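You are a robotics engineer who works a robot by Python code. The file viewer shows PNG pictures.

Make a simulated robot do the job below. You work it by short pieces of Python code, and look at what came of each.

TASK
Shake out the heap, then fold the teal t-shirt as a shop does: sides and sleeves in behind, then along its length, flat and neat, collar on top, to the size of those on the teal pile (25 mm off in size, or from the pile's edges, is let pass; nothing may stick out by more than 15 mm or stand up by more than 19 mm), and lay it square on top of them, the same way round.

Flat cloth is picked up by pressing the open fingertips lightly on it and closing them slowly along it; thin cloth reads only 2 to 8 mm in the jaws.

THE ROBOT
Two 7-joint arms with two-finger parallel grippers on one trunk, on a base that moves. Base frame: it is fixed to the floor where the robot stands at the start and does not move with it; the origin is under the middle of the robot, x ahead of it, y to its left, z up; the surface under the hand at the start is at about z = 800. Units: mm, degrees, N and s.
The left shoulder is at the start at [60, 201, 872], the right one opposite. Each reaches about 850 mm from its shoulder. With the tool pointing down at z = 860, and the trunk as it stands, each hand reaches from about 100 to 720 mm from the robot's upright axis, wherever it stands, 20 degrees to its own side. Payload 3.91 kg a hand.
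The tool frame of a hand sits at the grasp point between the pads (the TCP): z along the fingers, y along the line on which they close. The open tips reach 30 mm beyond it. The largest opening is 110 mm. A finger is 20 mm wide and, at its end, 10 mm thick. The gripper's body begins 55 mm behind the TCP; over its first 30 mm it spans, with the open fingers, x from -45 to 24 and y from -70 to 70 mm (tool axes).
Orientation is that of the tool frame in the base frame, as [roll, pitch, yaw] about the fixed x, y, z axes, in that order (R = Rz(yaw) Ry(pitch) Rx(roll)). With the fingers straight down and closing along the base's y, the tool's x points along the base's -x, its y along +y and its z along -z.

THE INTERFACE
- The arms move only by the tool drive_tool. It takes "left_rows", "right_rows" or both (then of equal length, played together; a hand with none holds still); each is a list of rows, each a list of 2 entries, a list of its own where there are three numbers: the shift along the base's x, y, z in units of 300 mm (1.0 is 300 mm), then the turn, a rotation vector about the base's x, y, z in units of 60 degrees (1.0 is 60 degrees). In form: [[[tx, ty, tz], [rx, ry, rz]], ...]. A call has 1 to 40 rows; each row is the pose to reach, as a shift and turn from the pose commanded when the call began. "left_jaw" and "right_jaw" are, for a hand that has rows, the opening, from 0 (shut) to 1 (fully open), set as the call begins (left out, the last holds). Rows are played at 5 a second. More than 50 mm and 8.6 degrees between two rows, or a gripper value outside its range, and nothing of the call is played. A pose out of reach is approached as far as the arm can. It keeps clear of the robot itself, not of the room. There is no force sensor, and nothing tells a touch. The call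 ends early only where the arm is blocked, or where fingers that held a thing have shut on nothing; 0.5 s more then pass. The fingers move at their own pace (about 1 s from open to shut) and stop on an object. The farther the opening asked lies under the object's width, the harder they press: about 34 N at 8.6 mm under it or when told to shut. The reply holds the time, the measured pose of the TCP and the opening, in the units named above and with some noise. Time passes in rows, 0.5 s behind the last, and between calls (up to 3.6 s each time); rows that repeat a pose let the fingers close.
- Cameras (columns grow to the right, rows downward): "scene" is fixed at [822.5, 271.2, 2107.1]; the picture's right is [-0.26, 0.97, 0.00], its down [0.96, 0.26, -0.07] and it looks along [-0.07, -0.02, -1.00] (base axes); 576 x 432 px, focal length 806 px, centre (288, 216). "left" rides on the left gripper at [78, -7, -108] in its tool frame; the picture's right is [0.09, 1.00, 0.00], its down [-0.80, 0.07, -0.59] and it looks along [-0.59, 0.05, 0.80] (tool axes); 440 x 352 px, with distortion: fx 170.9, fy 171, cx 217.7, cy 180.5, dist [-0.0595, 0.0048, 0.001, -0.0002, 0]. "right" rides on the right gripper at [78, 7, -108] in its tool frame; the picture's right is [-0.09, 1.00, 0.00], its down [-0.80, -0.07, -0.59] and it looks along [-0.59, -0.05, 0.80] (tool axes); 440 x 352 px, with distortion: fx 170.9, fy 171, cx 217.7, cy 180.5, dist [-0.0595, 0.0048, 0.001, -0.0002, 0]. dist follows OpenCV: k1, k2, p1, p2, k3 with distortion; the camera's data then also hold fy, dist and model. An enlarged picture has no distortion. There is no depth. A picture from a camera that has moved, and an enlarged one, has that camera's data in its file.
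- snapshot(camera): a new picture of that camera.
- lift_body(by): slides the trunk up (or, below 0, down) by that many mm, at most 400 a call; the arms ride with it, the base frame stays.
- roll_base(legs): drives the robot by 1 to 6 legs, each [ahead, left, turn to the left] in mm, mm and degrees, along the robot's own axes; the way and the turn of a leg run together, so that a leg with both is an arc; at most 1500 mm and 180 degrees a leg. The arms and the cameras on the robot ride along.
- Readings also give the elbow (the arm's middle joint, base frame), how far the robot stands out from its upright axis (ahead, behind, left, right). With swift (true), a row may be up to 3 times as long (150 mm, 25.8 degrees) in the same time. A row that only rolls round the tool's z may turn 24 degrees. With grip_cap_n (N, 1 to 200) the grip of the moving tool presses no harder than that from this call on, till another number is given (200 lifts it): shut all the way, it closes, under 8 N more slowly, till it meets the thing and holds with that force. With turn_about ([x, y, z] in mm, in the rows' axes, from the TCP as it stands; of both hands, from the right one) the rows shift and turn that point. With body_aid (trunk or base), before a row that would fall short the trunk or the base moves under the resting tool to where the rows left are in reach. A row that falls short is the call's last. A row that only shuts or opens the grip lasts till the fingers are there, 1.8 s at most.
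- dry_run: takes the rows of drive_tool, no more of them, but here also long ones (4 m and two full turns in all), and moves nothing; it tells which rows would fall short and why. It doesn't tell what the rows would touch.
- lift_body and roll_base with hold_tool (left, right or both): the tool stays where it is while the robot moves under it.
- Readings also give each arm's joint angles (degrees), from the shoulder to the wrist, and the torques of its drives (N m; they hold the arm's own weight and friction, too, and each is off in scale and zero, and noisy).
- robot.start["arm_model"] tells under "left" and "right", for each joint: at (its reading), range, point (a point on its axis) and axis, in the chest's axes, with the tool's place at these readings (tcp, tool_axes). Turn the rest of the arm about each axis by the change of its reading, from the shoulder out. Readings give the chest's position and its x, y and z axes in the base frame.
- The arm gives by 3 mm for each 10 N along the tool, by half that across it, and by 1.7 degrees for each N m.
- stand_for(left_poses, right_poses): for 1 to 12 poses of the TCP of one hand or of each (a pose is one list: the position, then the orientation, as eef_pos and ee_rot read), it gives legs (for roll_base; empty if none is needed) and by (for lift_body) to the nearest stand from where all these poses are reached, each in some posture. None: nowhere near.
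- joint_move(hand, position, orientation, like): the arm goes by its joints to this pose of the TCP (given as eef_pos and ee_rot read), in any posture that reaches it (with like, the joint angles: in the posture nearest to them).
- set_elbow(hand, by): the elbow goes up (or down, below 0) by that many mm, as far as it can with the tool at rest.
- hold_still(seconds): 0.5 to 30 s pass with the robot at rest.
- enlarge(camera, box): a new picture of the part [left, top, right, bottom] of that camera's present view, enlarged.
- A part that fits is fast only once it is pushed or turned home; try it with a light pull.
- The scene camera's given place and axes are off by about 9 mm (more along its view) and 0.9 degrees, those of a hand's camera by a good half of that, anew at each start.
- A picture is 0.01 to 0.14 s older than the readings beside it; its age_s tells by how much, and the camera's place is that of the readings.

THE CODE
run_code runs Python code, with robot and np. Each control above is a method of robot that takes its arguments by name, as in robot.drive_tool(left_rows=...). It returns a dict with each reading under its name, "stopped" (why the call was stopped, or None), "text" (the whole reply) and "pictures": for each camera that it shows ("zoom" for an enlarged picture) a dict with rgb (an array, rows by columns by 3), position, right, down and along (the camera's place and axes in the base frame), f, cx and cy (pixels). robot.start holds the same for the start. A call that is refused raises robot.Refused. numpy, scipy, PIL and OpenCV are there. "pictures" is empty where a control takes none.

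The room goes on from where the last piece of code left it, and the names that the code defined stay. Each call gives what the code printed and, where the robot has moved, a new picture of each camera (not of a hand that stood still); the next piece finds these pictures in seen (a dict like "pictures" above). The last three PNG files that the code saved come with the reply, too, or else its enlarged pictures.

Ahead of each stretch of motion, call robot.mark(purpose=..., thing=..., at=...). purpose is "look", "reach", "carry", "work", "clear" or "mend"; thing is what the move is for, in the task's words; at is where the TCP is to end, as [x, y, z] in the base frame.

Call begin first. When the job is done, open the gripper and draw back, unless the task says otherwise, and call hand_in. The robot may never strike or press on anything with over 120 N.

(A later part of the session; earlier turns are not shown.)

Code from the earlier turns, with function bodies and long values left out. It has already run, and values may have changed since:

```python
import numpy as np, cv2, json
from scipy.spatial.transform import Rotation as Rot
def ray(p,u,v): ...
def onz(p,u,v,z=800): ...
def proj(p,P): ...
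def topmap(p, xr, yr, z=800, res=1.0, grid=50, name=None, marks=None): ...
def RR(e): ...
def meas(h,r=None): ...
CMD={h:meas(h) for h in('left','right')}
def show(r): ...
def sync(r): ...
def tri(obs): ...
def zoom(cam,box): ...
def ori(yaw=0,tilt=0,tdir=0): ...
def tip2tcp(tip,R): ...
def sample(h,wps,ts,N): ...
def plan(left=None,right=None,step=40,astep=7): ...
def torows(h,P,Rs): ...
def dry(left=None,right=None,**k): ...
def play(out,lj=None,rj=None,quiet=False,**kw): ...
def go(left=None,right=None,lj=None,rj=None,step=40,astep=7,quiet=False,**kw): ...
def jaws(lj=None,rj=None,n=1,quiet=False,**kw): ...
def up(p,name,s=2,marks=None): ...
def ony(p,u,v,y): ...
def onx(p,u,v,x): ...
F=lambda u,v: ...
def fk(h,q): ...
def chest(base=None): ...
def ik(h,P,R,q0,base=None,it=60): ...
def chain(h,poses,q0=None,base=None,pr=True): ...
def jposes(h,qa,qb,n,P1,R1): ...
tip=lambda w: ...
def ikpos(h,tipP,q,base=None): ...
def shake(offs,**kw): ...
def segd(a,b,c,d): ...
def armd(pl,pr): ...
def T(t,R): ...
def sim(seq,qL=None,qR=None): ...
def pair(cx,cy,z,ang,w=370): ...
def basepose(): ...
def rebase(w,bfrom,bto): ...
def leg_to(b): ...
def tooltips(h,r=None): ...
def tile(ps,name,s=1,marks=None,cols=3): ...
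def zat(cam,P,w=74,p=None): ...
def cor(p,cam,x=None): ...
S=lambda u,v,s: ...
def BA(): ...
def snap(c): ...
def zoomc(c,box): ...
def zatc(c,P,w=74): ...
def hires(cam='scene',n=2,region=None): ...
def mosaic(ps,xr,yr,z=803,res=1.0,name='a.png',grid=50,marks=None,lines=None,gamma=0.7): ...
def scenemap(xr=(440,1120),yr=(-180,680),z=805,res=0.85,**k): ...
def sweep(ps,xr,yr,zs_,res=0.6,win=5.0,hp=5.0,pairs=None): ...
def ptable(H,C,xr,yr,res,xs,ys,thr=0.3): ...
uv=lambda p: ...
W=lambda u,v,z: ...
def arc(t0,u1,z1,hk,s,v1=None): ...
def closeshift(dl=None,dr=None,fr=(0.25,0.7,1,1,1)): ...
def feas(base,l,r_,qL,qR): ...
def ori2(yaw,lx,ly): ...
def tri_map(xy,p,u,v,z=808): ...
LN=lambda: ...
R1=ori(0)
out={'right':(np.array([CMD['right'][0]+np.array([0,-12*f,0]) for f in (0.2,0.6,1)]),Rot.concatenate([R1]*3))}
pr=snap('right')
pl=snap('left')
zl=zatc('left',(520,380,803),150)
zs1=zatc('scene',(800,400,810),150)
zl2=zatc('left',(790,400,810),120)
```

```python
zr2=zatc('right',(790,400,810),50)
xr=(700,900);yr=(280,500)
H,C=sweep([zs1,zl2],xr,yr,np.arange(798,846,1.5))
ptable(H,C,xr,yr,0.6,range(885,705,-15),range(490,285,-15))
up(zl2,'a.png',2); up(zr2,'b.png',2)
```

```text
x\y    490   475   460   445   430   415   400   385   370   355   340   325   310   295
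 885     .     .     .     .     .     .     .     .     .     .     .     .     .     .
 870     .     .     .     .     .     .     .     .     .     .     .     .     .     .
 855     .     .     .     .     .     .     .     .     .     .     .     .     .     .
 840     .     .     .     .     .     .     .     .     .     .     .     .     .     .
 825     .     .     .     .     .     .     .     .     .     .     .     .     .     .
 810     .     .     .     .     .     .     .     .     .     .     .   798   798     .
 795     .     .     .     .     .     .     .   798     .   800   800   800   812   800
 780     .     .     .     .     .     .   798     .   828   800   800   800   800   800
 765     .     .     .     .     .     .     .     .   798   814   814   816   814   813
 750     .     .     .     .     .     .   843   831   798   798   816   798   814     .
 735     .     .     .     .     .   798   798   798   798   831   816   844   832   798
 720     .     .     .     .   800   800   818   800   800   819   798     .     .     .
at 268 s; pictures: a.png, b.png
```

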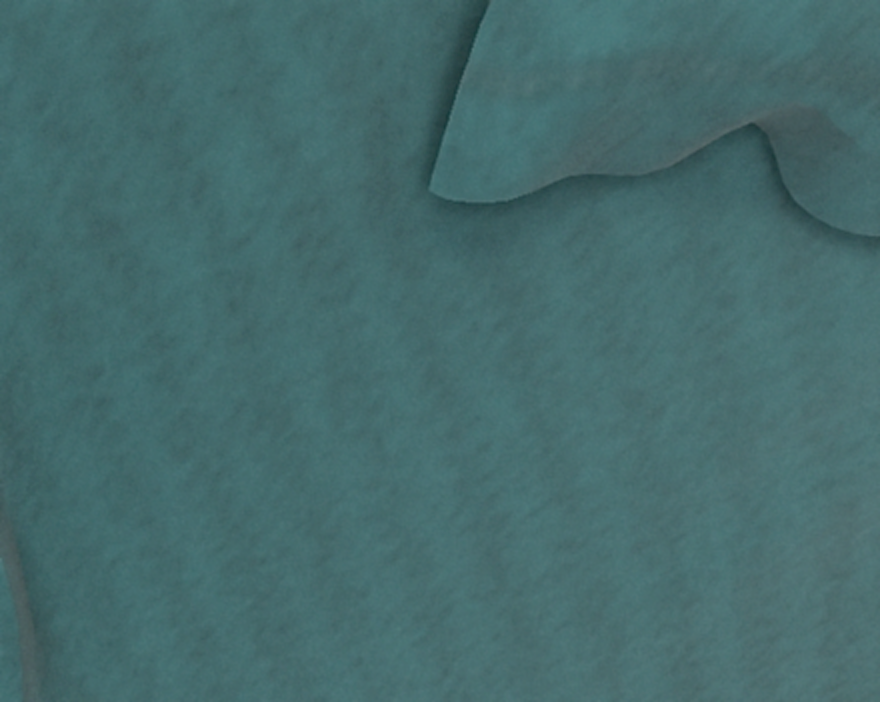

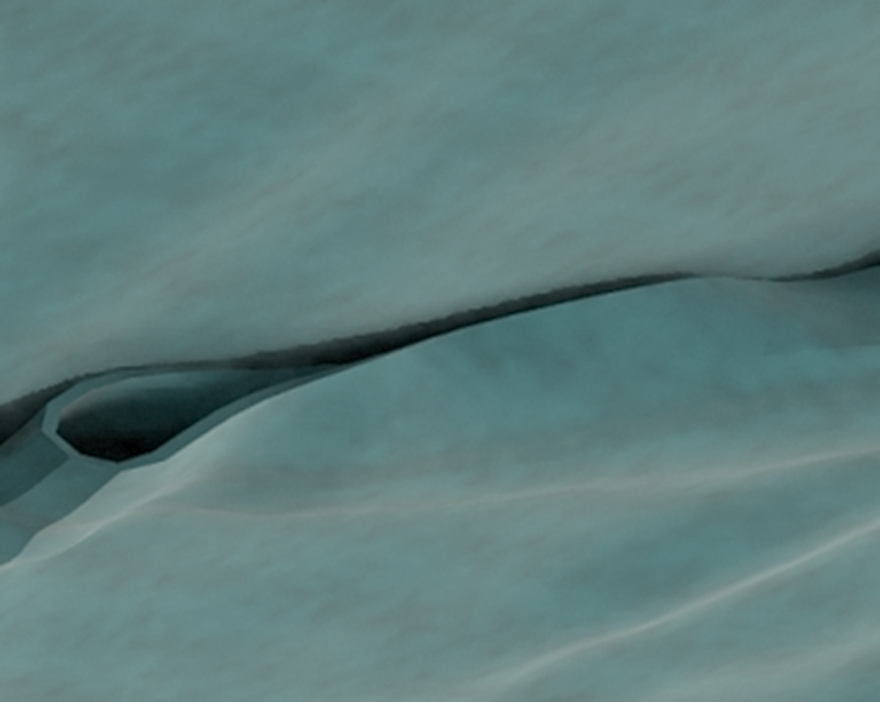

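```python
def tri2(pA,Pmap,zmap,pB,uvB):
    a=proj(pA,np.array([Pmap[0],Pmap[1],zmap])); return tri([(pA,a[0],a[1]),(pB,uvB[0],uvB[1])])
print(tri2(zs1,(783,383),812,zl2,S(755,122,2)))
print(tri2(zs1,(739,407),812,zl2,S(431,189,2)), tri2(zs1,(832,309),812,zl2,S(431,189,2)))
tL=np.array([497,401,800.]); nL=np.array([0.66,-0.75,0])
print(uv(tL+17*nL), uv((595,303)), uv((830,-20)))
```

```text
(array([781.6, 381.2, 807.9]), [2.5, 2.5])
(array([737.9, 406.2, 806.4]), [1.5, 1.5]) (array([842.5, 331.1, 642.6]), [19.7, 19.7])
[-312.409018  165.51769 ] [-238.124   261.8552] [-49.584 614.014]
at 268 s; pictures: none, as the robot has not moved
```

```python
RL0=ori(-131); RR0=ori(24)
nL=np.array([0.755,-0.656,0]); nR=np.array([-0.407,0.914,0])
robot.mark(purpose='reach',thing='teal t-shirt: near sleeve and near hem corner',at=[495,404,830])
go([T((495,404,830),RL0),T((495,404,800),RL0)],[T((807,-22,832),RR0),T((807,-22,808),RR0)],step=[30,12],quiet=True)
closeshift(nL*17,nR*10)
print(uv(tip(CMD['left'])),tip(CMD['right']))
zl=zatc('left',tip(CMD['left']),150); up(zl,'b.png',2)
zr=zatc('right',tip(CMD['right']),150); up(zr,'c.png',2)
```

```text
t 270.7 stopped None base [226.2, 175.5, -0.1] chest z 1133.4 out [630.0, 290.0, 310.0, 300.0]
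  left [507.4, 393.3, 831.9] [-179.9, -0.3, 48.9] w 3.1 q [-21.3, 56.8, -35.6, 137.1, -46.1, -12.3, -85.7] tq [-3.2, -9.86, -0.09, -0.32, 0.0, -0.21, 0.0] elb [551.0, 343.0, 1342.0] err [-0.4  0.5  1.9]
  right [802.3, -12.7, 838.7] [-179.9, -0.3, -156.2] w 1.8 q [-30.7, 86.8, -67.9, 73.3, 61.9, 57.9, -55.9] tq [-5.63, -15.91, -3.81, -2.96, -0.01, 0.17, 0.06] elb [577.0, 129.0, 1211.0] err [-0.6  0.2  0.7]
[-312.160473   160.9101662] [802.93 -12.86 808.  ]
at 271 s; pictures: scene, right, left, b.png, c.png
```

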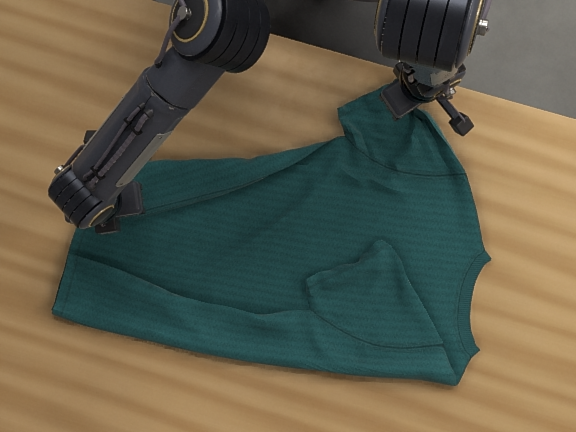

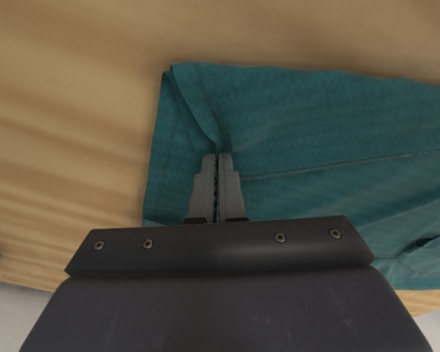

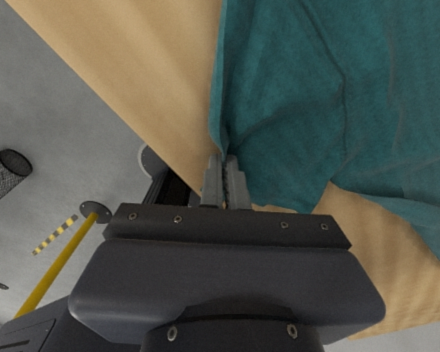

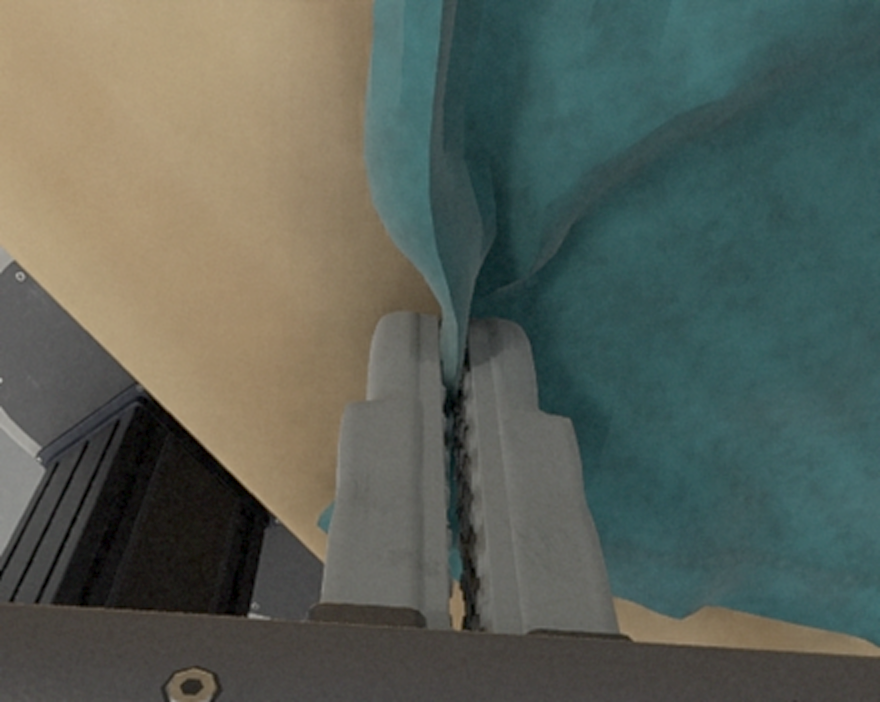

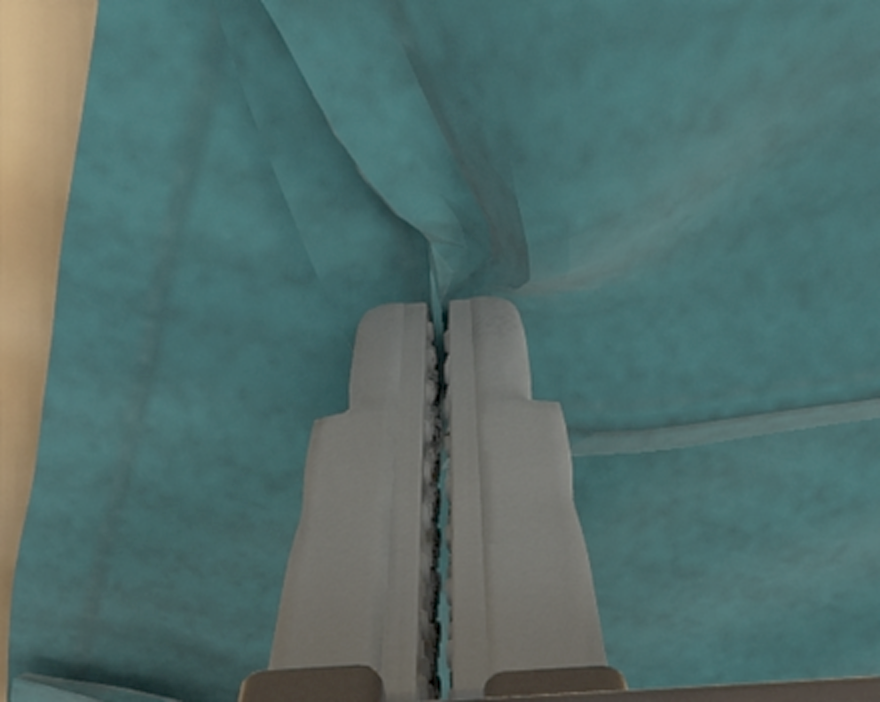

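```python
Lw=[(-295,161,832,-126),(-240,161,852,-108),(-170,161,858,-84),(-105,161,872,-60),(-52,161,896,-42),(-22,161,886,-34)]
Rw=[(803,-13,816,24),(803,-13,820,24),(804,-15,822,22),(809,-26,823,14),(814,-37,820,6),(816,-42,817,3)]
Lp=[T(W(u,v,z),ori(a)) for u,v,z,a in Lw]; Rp=[T((x,y,z),ori(a)) for x,y,z,a in Rw]
r=dry(Lp,Rp,step=18)
assert 'every row' in r['text']
robot.mark(purpose='work',thing='teal t-shirt: fold near side and sleeve in',at=[float(c) for c in W(-22,161,916)])
go(Lp,Rp,step=18,astep=6)
raw=scenemap(lines=LN())
pl=snap('left'); up(pl,'b.png',2); pr=snap('right'); up(pr,'c.png',2)
```

```text
18 rows: every row is in reach
t 275.2 stopped None base [226.2, 175.5, -0.1] chest z 1132.7 out [640.0, 290.0, 320.0, 300.0]
  left [794.6, 433.1, 915.9] [179.8, 0.0, 146.2] w 3.0 q [-5.7, 53.7, -20.3, 77.5, -5.2, 48.1, -36.8] tq [-5.94, -16.49, 0.05, -4.58, 0.17, -0.05, 0.06] elb [558.0, 420.0, 1330.0] err [-0.7  0.6 -0.1]
  right [814.7, -41.7, 847.2] [-180.0, 0.2, -177.0] w 1.8 q [-27.5, 86.7, -71.3, 70.8, 63.6, 60.8, -37.8] tq [-5.45, -16.13, -4.58, -3.4, -0.09, -0.08, 0.08] elb [586.0, 113.0, 1205.0] err [-1.3  0.3  0.2]
at 275 s; pictures: scene, right, left, a.png, b.png, c.png
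```

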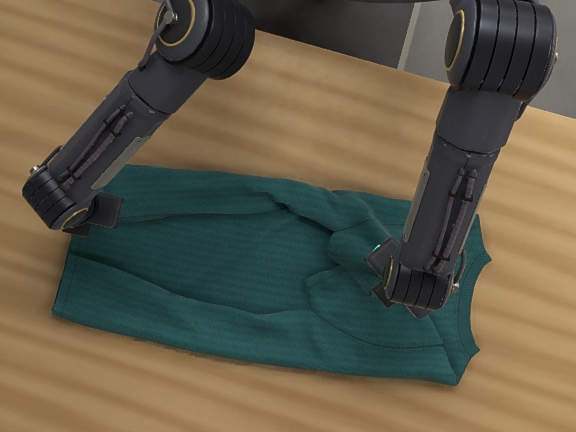

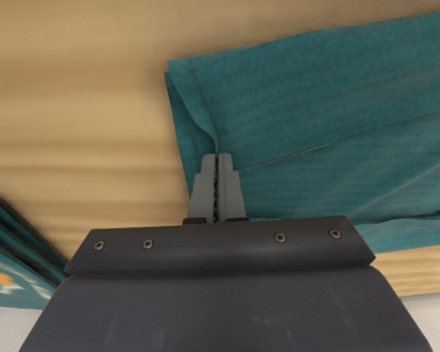

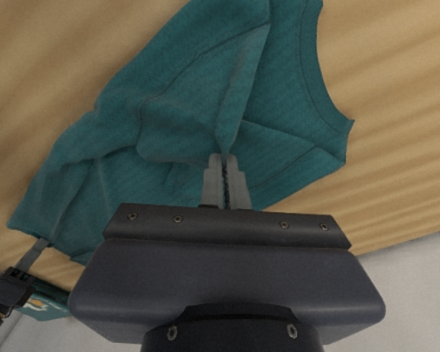

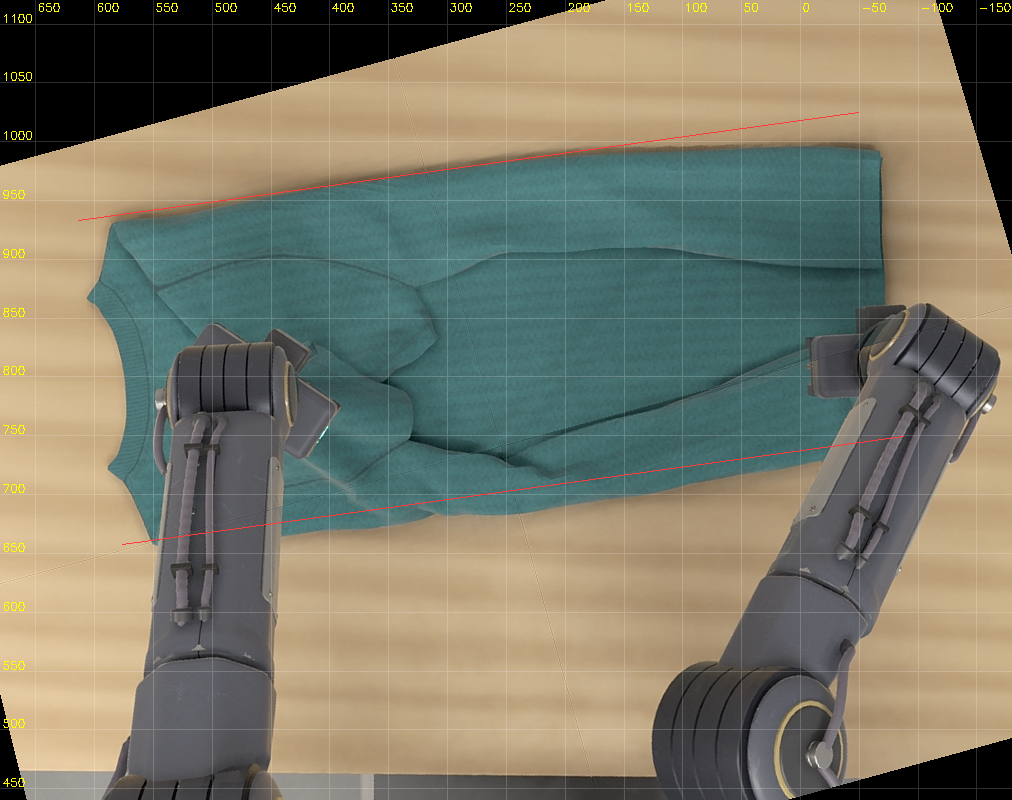

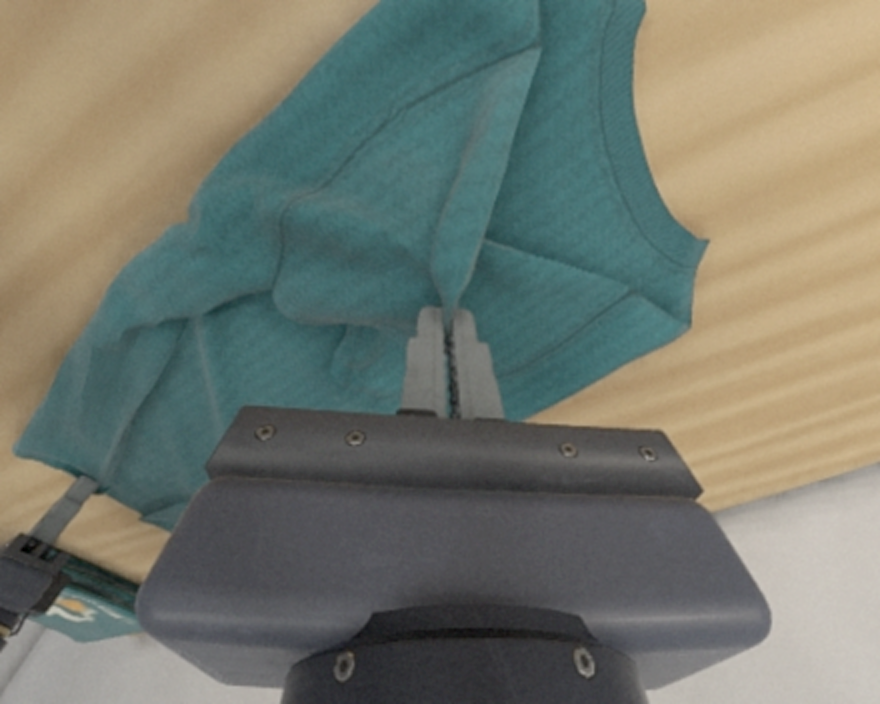

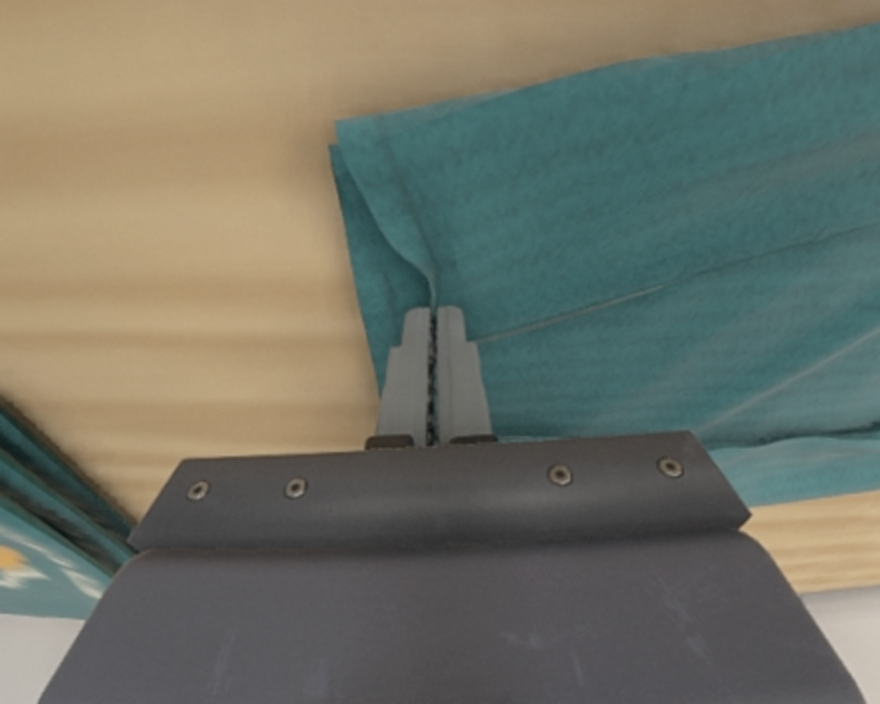

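```python
zs1=zatc('scene',(770,330,810),150)
mosaic([zs1],(650,900),(180,470),812,0.3,name='a.png',grid=25)
zl=zatc('left',(770,330,815),120); up(zl,'b.png',2)
zr=zatc('right',(760,320,815),60); up(zr,'c.png',2)
```

```text
Traceback (most recent call last):
  File "code109", line 4, in <module>
    zr=zatc('right',(760,320,815),60); up(zr,'c.png',2)
  File "code42", line 5, in zatc
    p=snap(c); return cor(zat(c,P,w,p),c)
                          ~~~^^^^^^^^^
  File "code40", line 19, in zat
    return zoom(cam,[l,t,l+w,t+hh])
  File "code6", line 9, in zoom
    def zoom(cam,box): return robot.enlarge(camera=cam,box=[int(b) for b in box])['pictures']['zoom']
                                                            ~~~^^^
ValueError: cannot convert float NaN to integer
at 275 s; pictures: a.png, b.png
```

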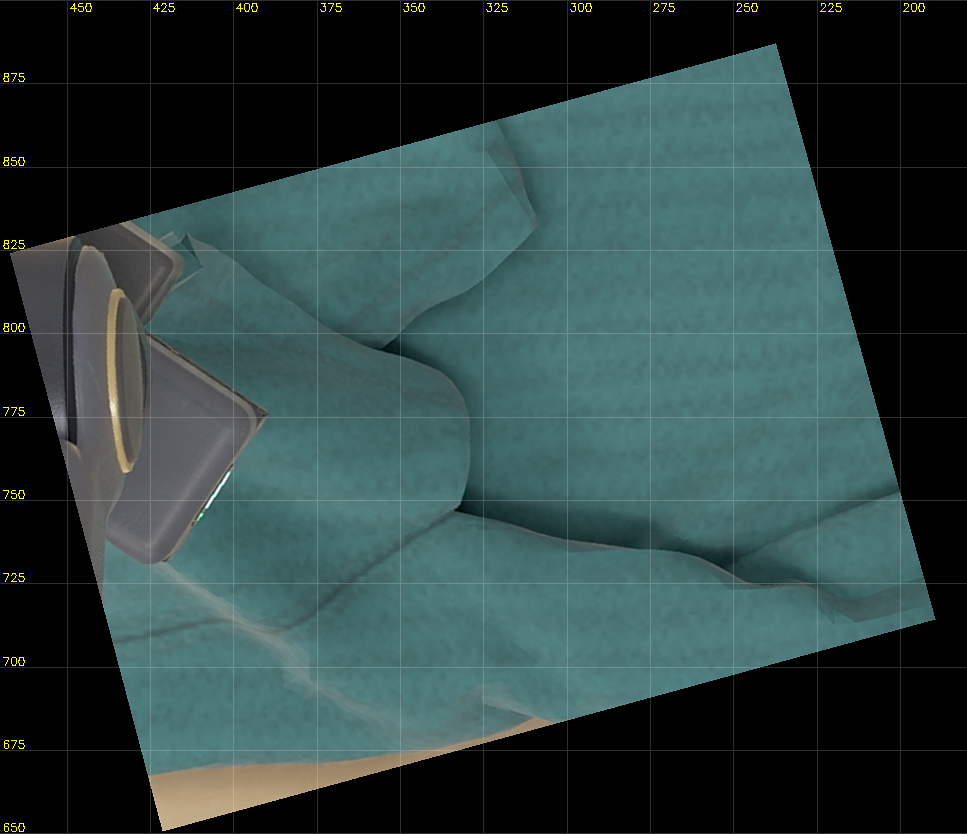

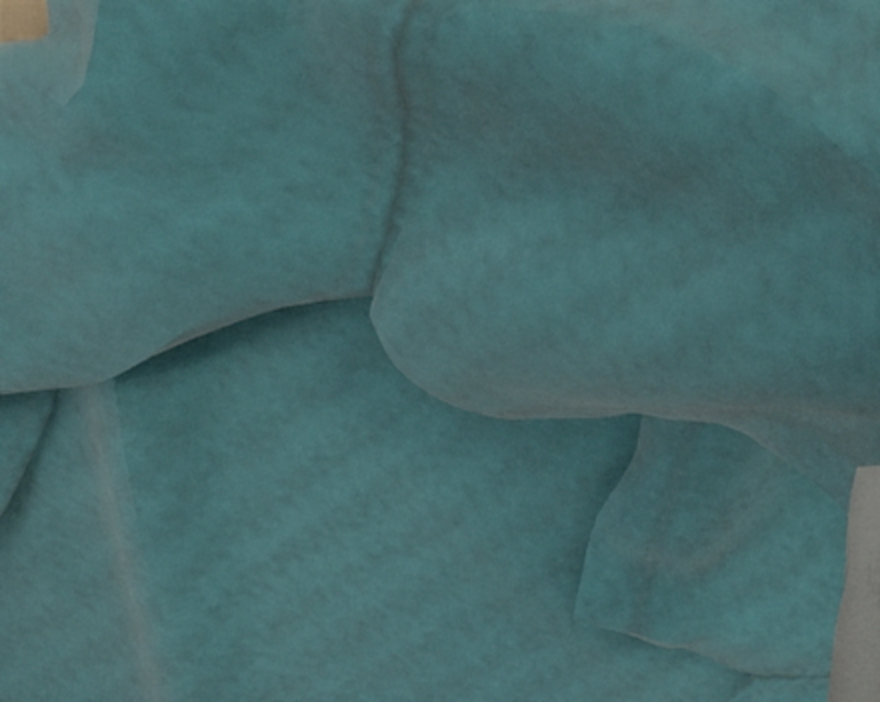

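```python
Lp=[T(W(0,160,862),ori(-33)),T(W(15,158,832),ori(-32))]
Rp=[T((817,-45,816),ori(1)),T((818,-47,815),ori(0))]
robot.mark(purpose='work',thing='teal t-shirt: fold near side and sleeve in',at=[float(c) for c in W(15,158,862)])
go(Lp,Rp,step=14,astep=6)
raw=scenemap(lines=LN())
pl=snap('left'); up(pl,'b.png',2); pr=snap('right'); up(pr,'c.png',2)
```

```text
t 276.7 stopped None base [226.2, 175.5, -0.1] chest z 1132.7 out [660.0, 290.0, 330.0, 290.0]
  left [831.2, 440.7, 861.9] [-180.0, -0.2, 148.0] w 3.0 q [-1.1, 64.5, -19.0, 64.8, -3.9, 49.5, -36.5] tq [-6.39, -17.74, 0.01, -4.61, 0.07, -0.07, 0.07] elb [592.0, 421.0, 1272.0] err [-0.3  0.2 -0.1]
  right [817.9, -46.3, 845.0] [-179.9, -0.1, -179.9] w 1.8 q [-26.5, 87.0, -71.6, 69.4, 63.4, 61.4, -34.7] tq [-5.88, -16.57, -4.63, -2.92, -0.04, -0.15, 0.05] elb [589.0, 109.0, 1201.0] err [-0.1  0.7 -0. ]
at 277 s; pictures: scene, right, left, a.png, b.png, c.png
```

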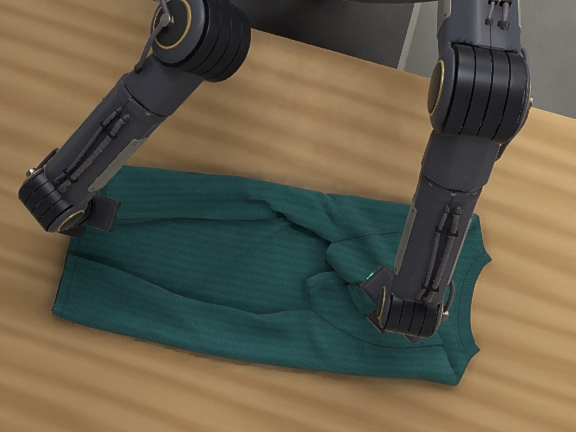

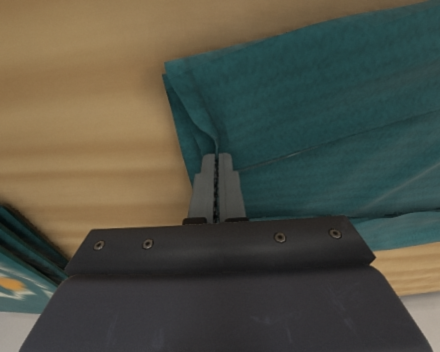

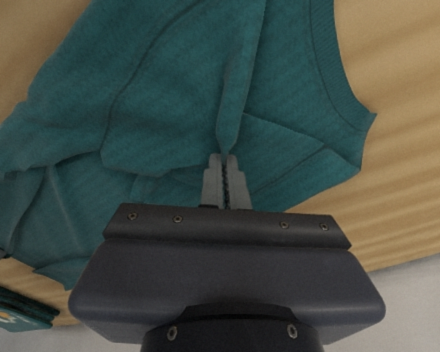

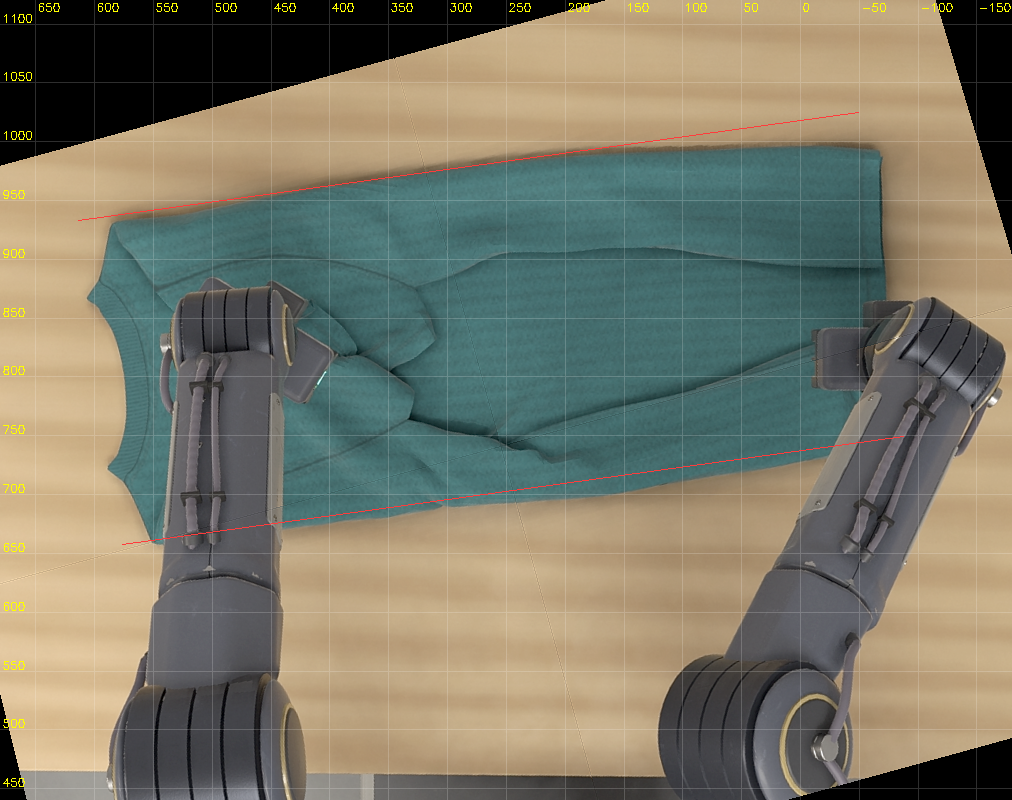

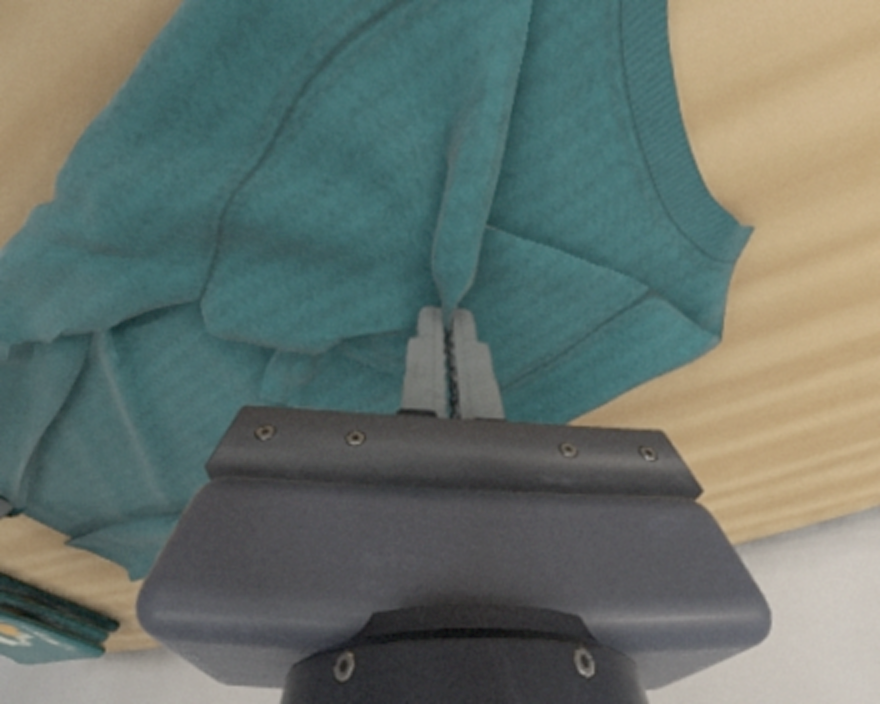

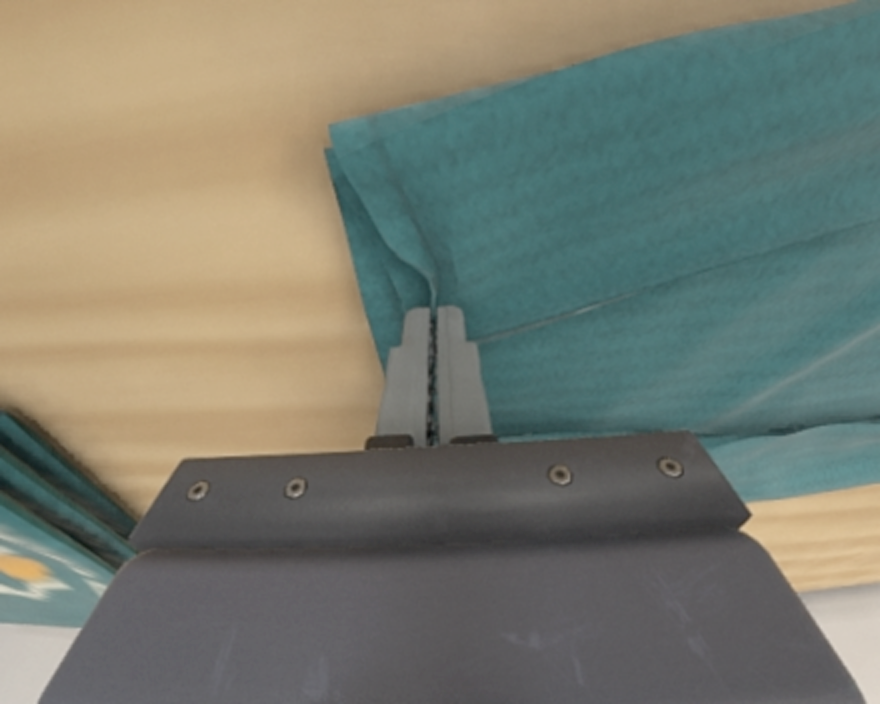

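```python
ps=hires('scene',2,region=(240,170,400,330))
mosaic(ps,(660,920),(150,470),812,0.33,name='a.png',grid=25)
zl=zatc('left',(820,370,815),120); up(zl,'b.png',2)
zl3=zatc('left',(735,250,815),90); up(zl3,'c.png',2)
```

```text
at 277 s; pictures: a.png, b.png, c.png
```

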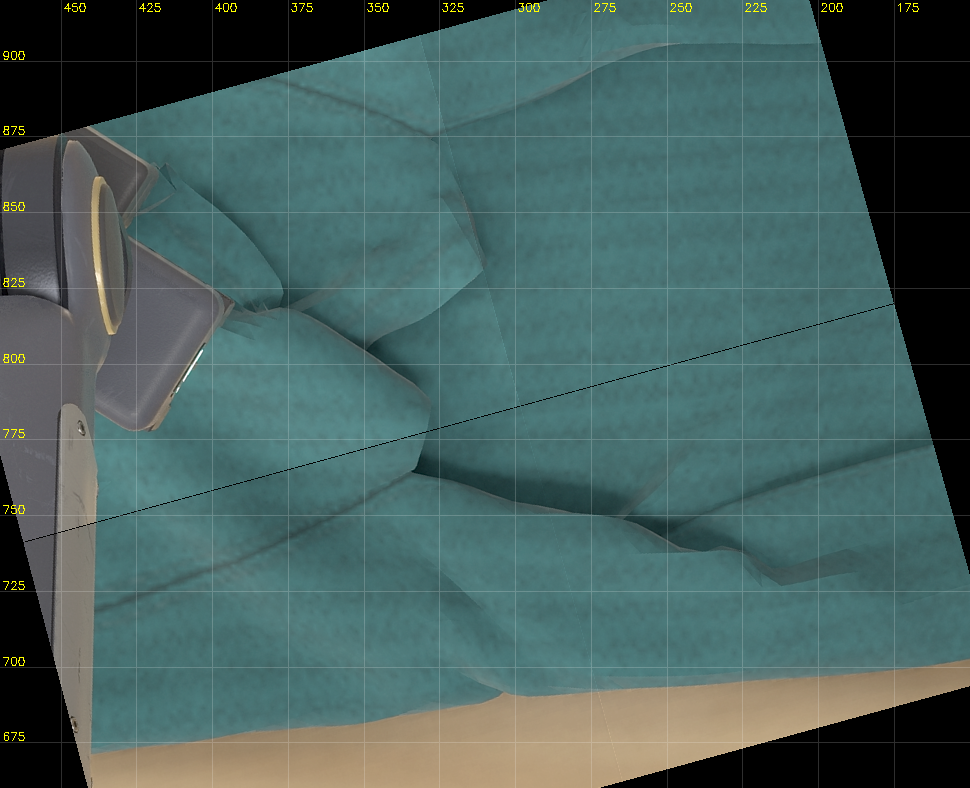

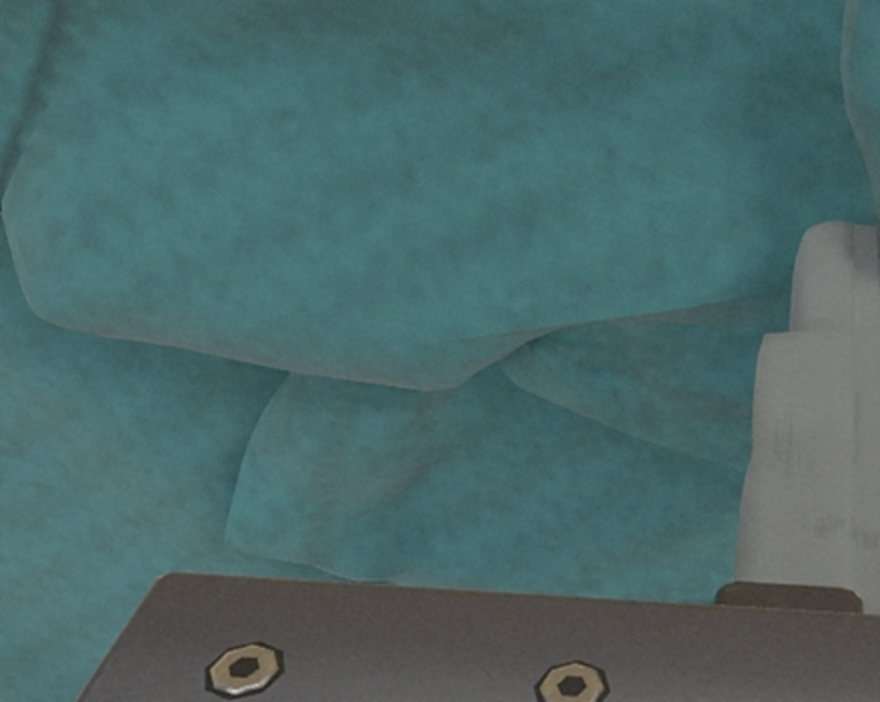

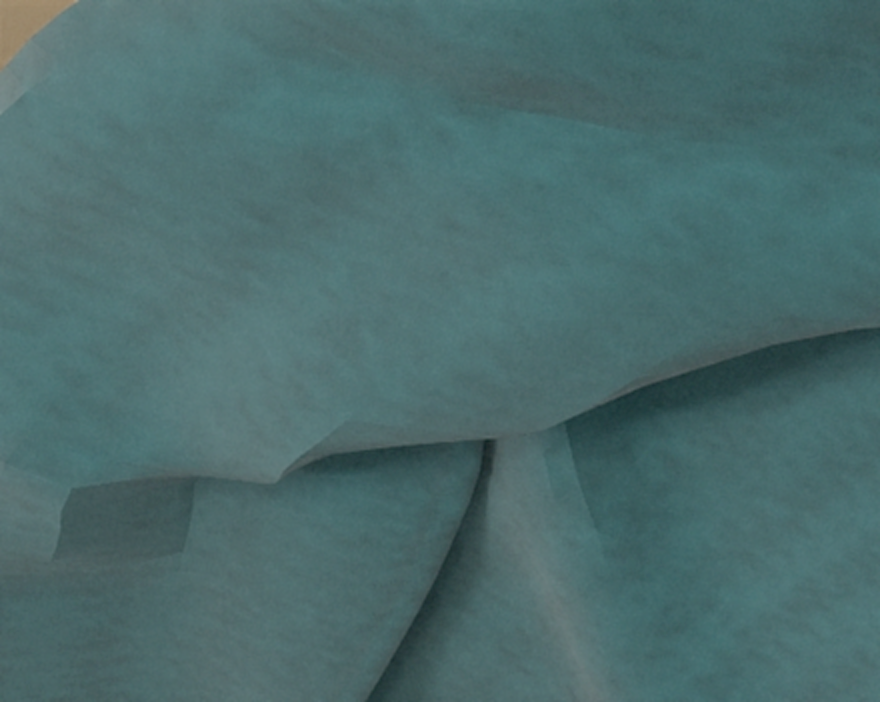

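```python
zs1=zatc('scene',(770,300,810),150)
print(tri2(zs1,(765,333),812,pl,S(203,301,2)))
print(tri2(zs1,(788,329),812,zl,S(45,320,2)))
print(tri2(zs1,(819,377),812,zl,S(440,388,2)))
print(tri2(zs1,(738,240),812,zl3,S(276,481,2)),tri2(zs1,(728,213),812,zl3,S(70,488,2)))
print(tri2(zs1,(831,310),812,zl,S(226,543,2)))
xr=(670,880);yr=(150,440)
zl4=zatc('left',(760,310,815),170)
H,C=sweep([zs1,zl4],xr,yr,np.arange(798,856,1.5))
ptable(H,C,xr,yr,0.6,range(860,675,-15),range(425,155,-15))
```

```text
(array([766.2, 332.9, 817.9]), [1.0, 1.0])
(array([785.8, 327.9, 824.6]), [2.6, 2.6])
(array([818. , 375. , 829.7]), [1.2, 1.2])
(array([740.2, 240.4, 826.8]), [1.3, 1.3]) (array([729.4, 213.6, 825.9]), [0.3, 0.3])
(array([831.6, 310.2, 816.4]), [0.7, 0.7])
x\y    425   410   395   380   365   350   335   320   305   290   275   260   245   230   215   200   185   170
 860     .     .     .     .     .     .     .     .   837   830   822   816   812     .     .   798     .     .
 845     .     .     .     .   832   807   854   812   840   838   836     .   802   802   802   806     .     .
 830     .     .     .   854   814   814   814   814   834   804   836   802   802   802   802   816     .     .
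 815     .     .     .   828   826   825   816   804   804   802   802   802   801   802   802   814   825     .
 800     .     .   831   834   831   824   822   854   804   804   802   802   802   831   808   814   832     .
 785     .     .   822   826   832   828   826   825   824   813   812   812   802   831   816   812   807     .
 770     .   830   822   825   825   825   822   820   818   812   807   802   808   852   855   802   802     .
 755     .   820   834   826   818   813   820   820   822   828   814     .   852   806   804   852   812   802
 740     .   806   814   820   807   844   826   826   828   826   818   824   824   820   819   812   807   825
 725     .     .   804   816   798   816   828   830   828   826   800   816   814   813   824   819   807   807
 710     .     .     .     .   825   820   820   828   828   800   800   812   813   810   810   804   800   798
 695     .     .     .     .     .     .     .     .     .   801   808   812   808   806   804     .     .     .
 680     .     .     .     .     .     .     .     .   818   816   807     .     .     .     .     .     .     .
at 277 s; pictures: 638_zoom.png, 640_zoom.png
```

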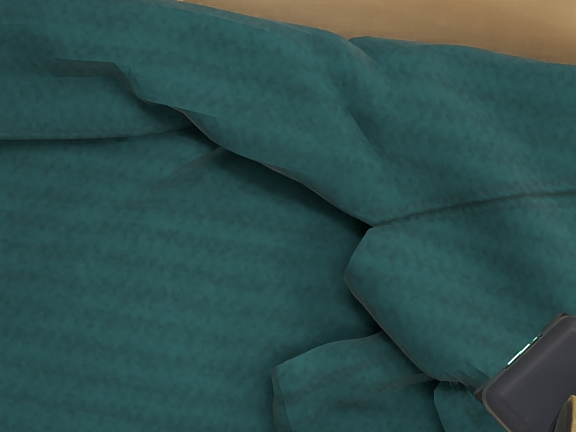

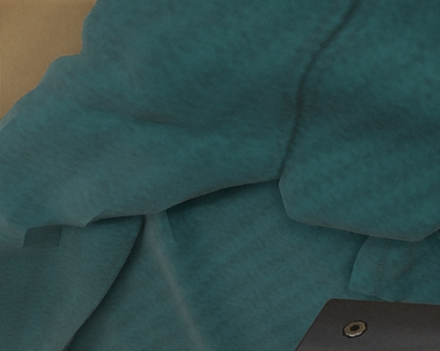

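```python
def flapL(a,r=156,v=152): return W(-143+r*np.cos(np.radians(a)),v,805+r*np.sin(np.radians(a)))
def flapR(a,r=80,y=-49): return np.array([737+r*np.cos(np.radians(a)),y,805+r*np.sin(np.radians(a))])
Lp=[T(flapL(a,v=v),ori(yw)) for a,v,yw in((25,155,-32),(42,152,-35),(58,150,-40))]
Rp=[T(flapR(a,y=y),ori(0)) for a,y in((25,-48),(42,-49),(58,-50))]
robot.mark(purpose='mend',thing='teal t-shirt: near side edge rolled under',at=[float(c) for c in Lp[-1][0]])
go(Lp,Rp,step=20,astep=6)
raw=scenemap(lines=LN())
pl=snap('left'); up(pl,'b.png',2); pr=snap('right'); up(pr,'c.png',2)
```

```text
t 278.6 stopped None base [226.2, 175.5, -0.1] chest z 1132.9 out [610.0, 290.0, 330.0, 300.0]
  left [755.8, 438.2, 967.5] [179.8, -0.1, 140.0] w 3.0 q [-7.8, 42.9, -19.7, 87.1, -9.0, 49.5, -40.9] tq [-4.57, -13.72, 0.07, -5.06, -0.02, 0.09, 0.01] elb [515.0, 432.0, 1376.0] err [0.  0.1 0.2]
  right [779.1, -49.1, 903.3] [-179.9, 0.0, -179.9] w 1.8 q [-33.9, 79.8, -74.5, 82.1, 61.8, 62.6, -39.8] tq [-4.85, -14.52, -4.87, -3.45, -0.2, 0.12, 0.16] elb [563.0, 128.0, 1253.0] err [-0.3  0.9  0.5]
at 279 s; pictures: scene, right, left, a.png, b.png, c.png
```

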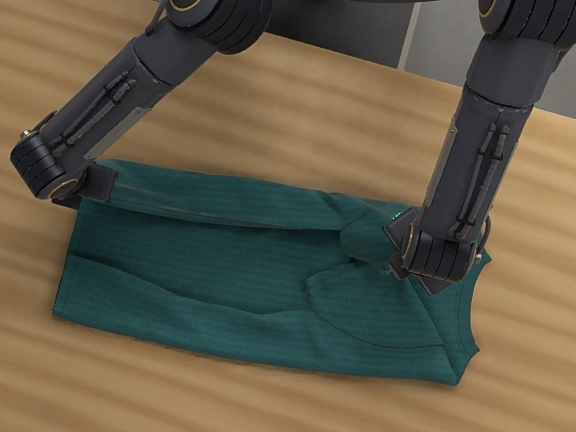

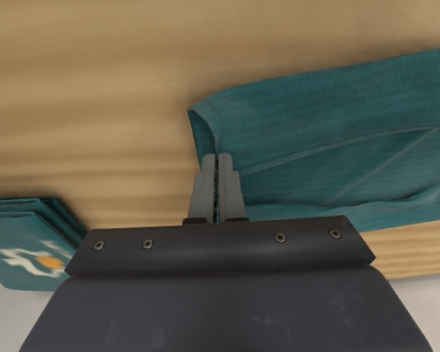

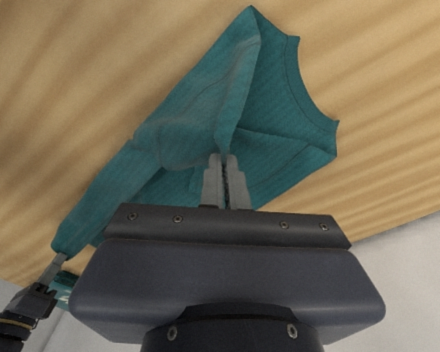

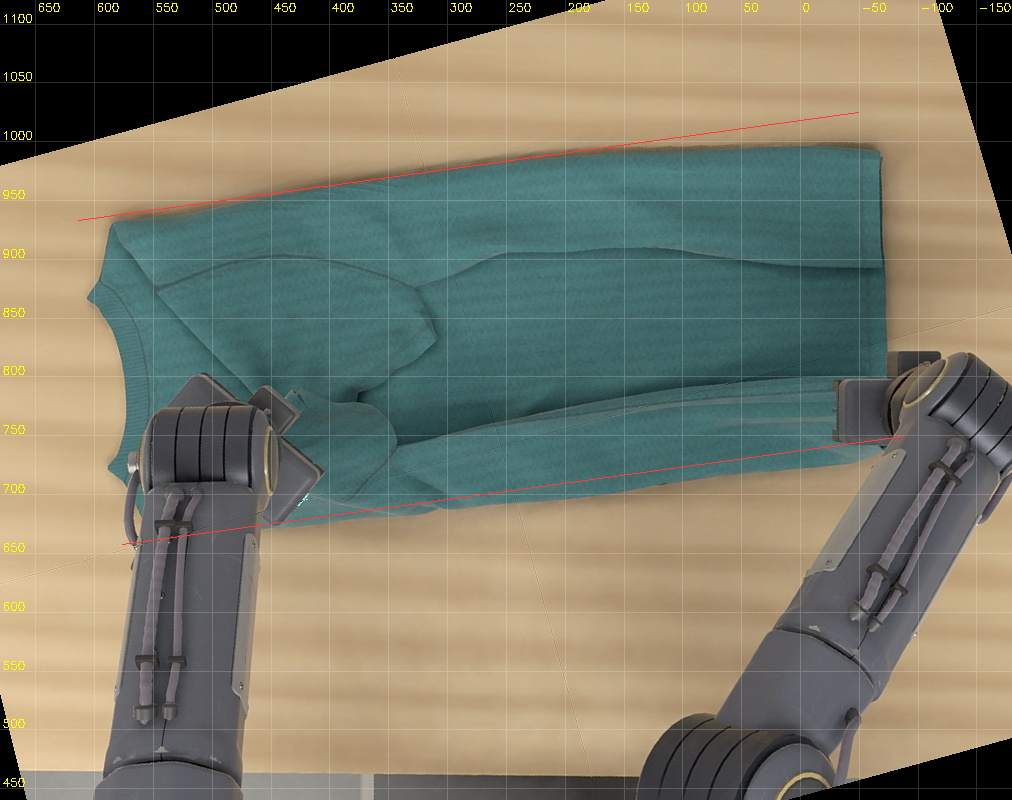

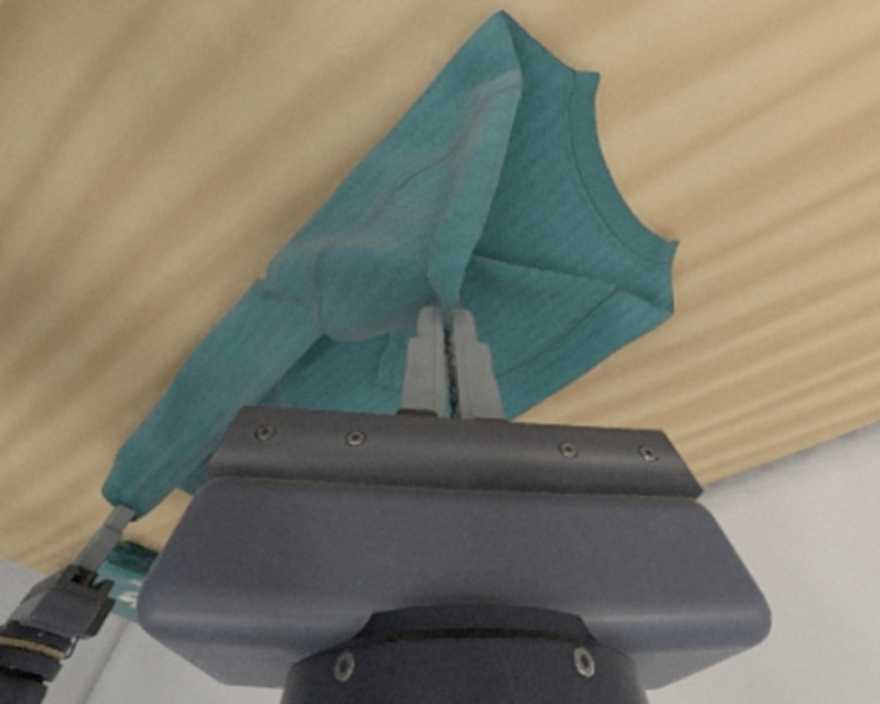

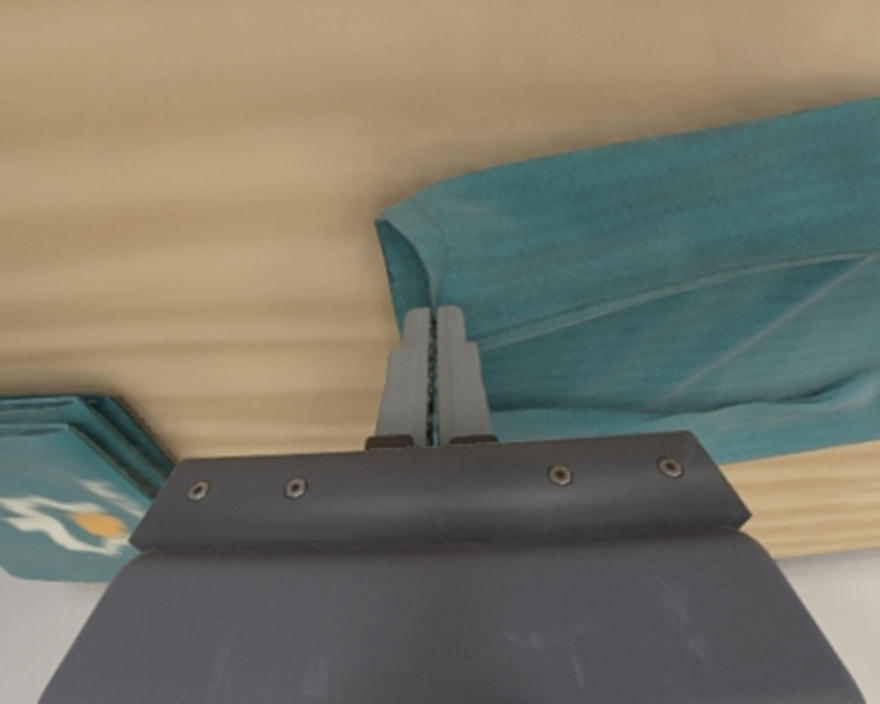

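```python
Lp=[T(flapL(a,r=r_,v=v),ori(yw)) for a,r_,v,yw in((42,159,150,-36),(25,161,151,-33),(10,162,153,-32))]
Rp=[T(flapR(a,r=r_,y=y),ori(0)) for a,r_,y in((44,81,-50),(26,82,-50),(8,82,-49))]
robot.mark(purpose='work',thing='teal t-shirt: fold near side and sleeve in',at=[float(c) for c in Lp[-1][0]])
go(Lp,Rp,step=30,astep=6)
raw=scenemap(lines=LN())
pl=snap('left'); up(pl,'b.png',2); pr=snap('right'); up(pr,'c.png',2)
```

```text
t 280.6 stopped None base [226.2, 175.5, -0.1] chest z 1133.4 out [660.0, 290.0, 330.0, 290.0]
  left [832.0, 446.4, 863.0] [179.9, -0.2, 148.0] w 3.0 q [-0.9, 64.5, -19.8, 64.4, -3.0, 49.6, -37.6] tq [-6.33, -17.19, 0.22, -5.18, 0.04, 0.02, -0.01] elb [592.0, 422.0, 1272.0] err [-0.3  0.7 -0.1]
  right [817.8, -48.4, 846.7] [-179.9, -0.1, -179.9] w 1.8 q [-26.4, 87.0, -71.9, 69.5, 63.6, 61.6, -35.0] tq [-6.05, -17.28, -4.43, -2.66, 0.02, -0.15, 0.09] elb [589.0, 108.0, 1202.0] err [-0.4  0.6  0.3]
at 281 s; pictures: scene, right, left, a.png, b.png, c.png
```

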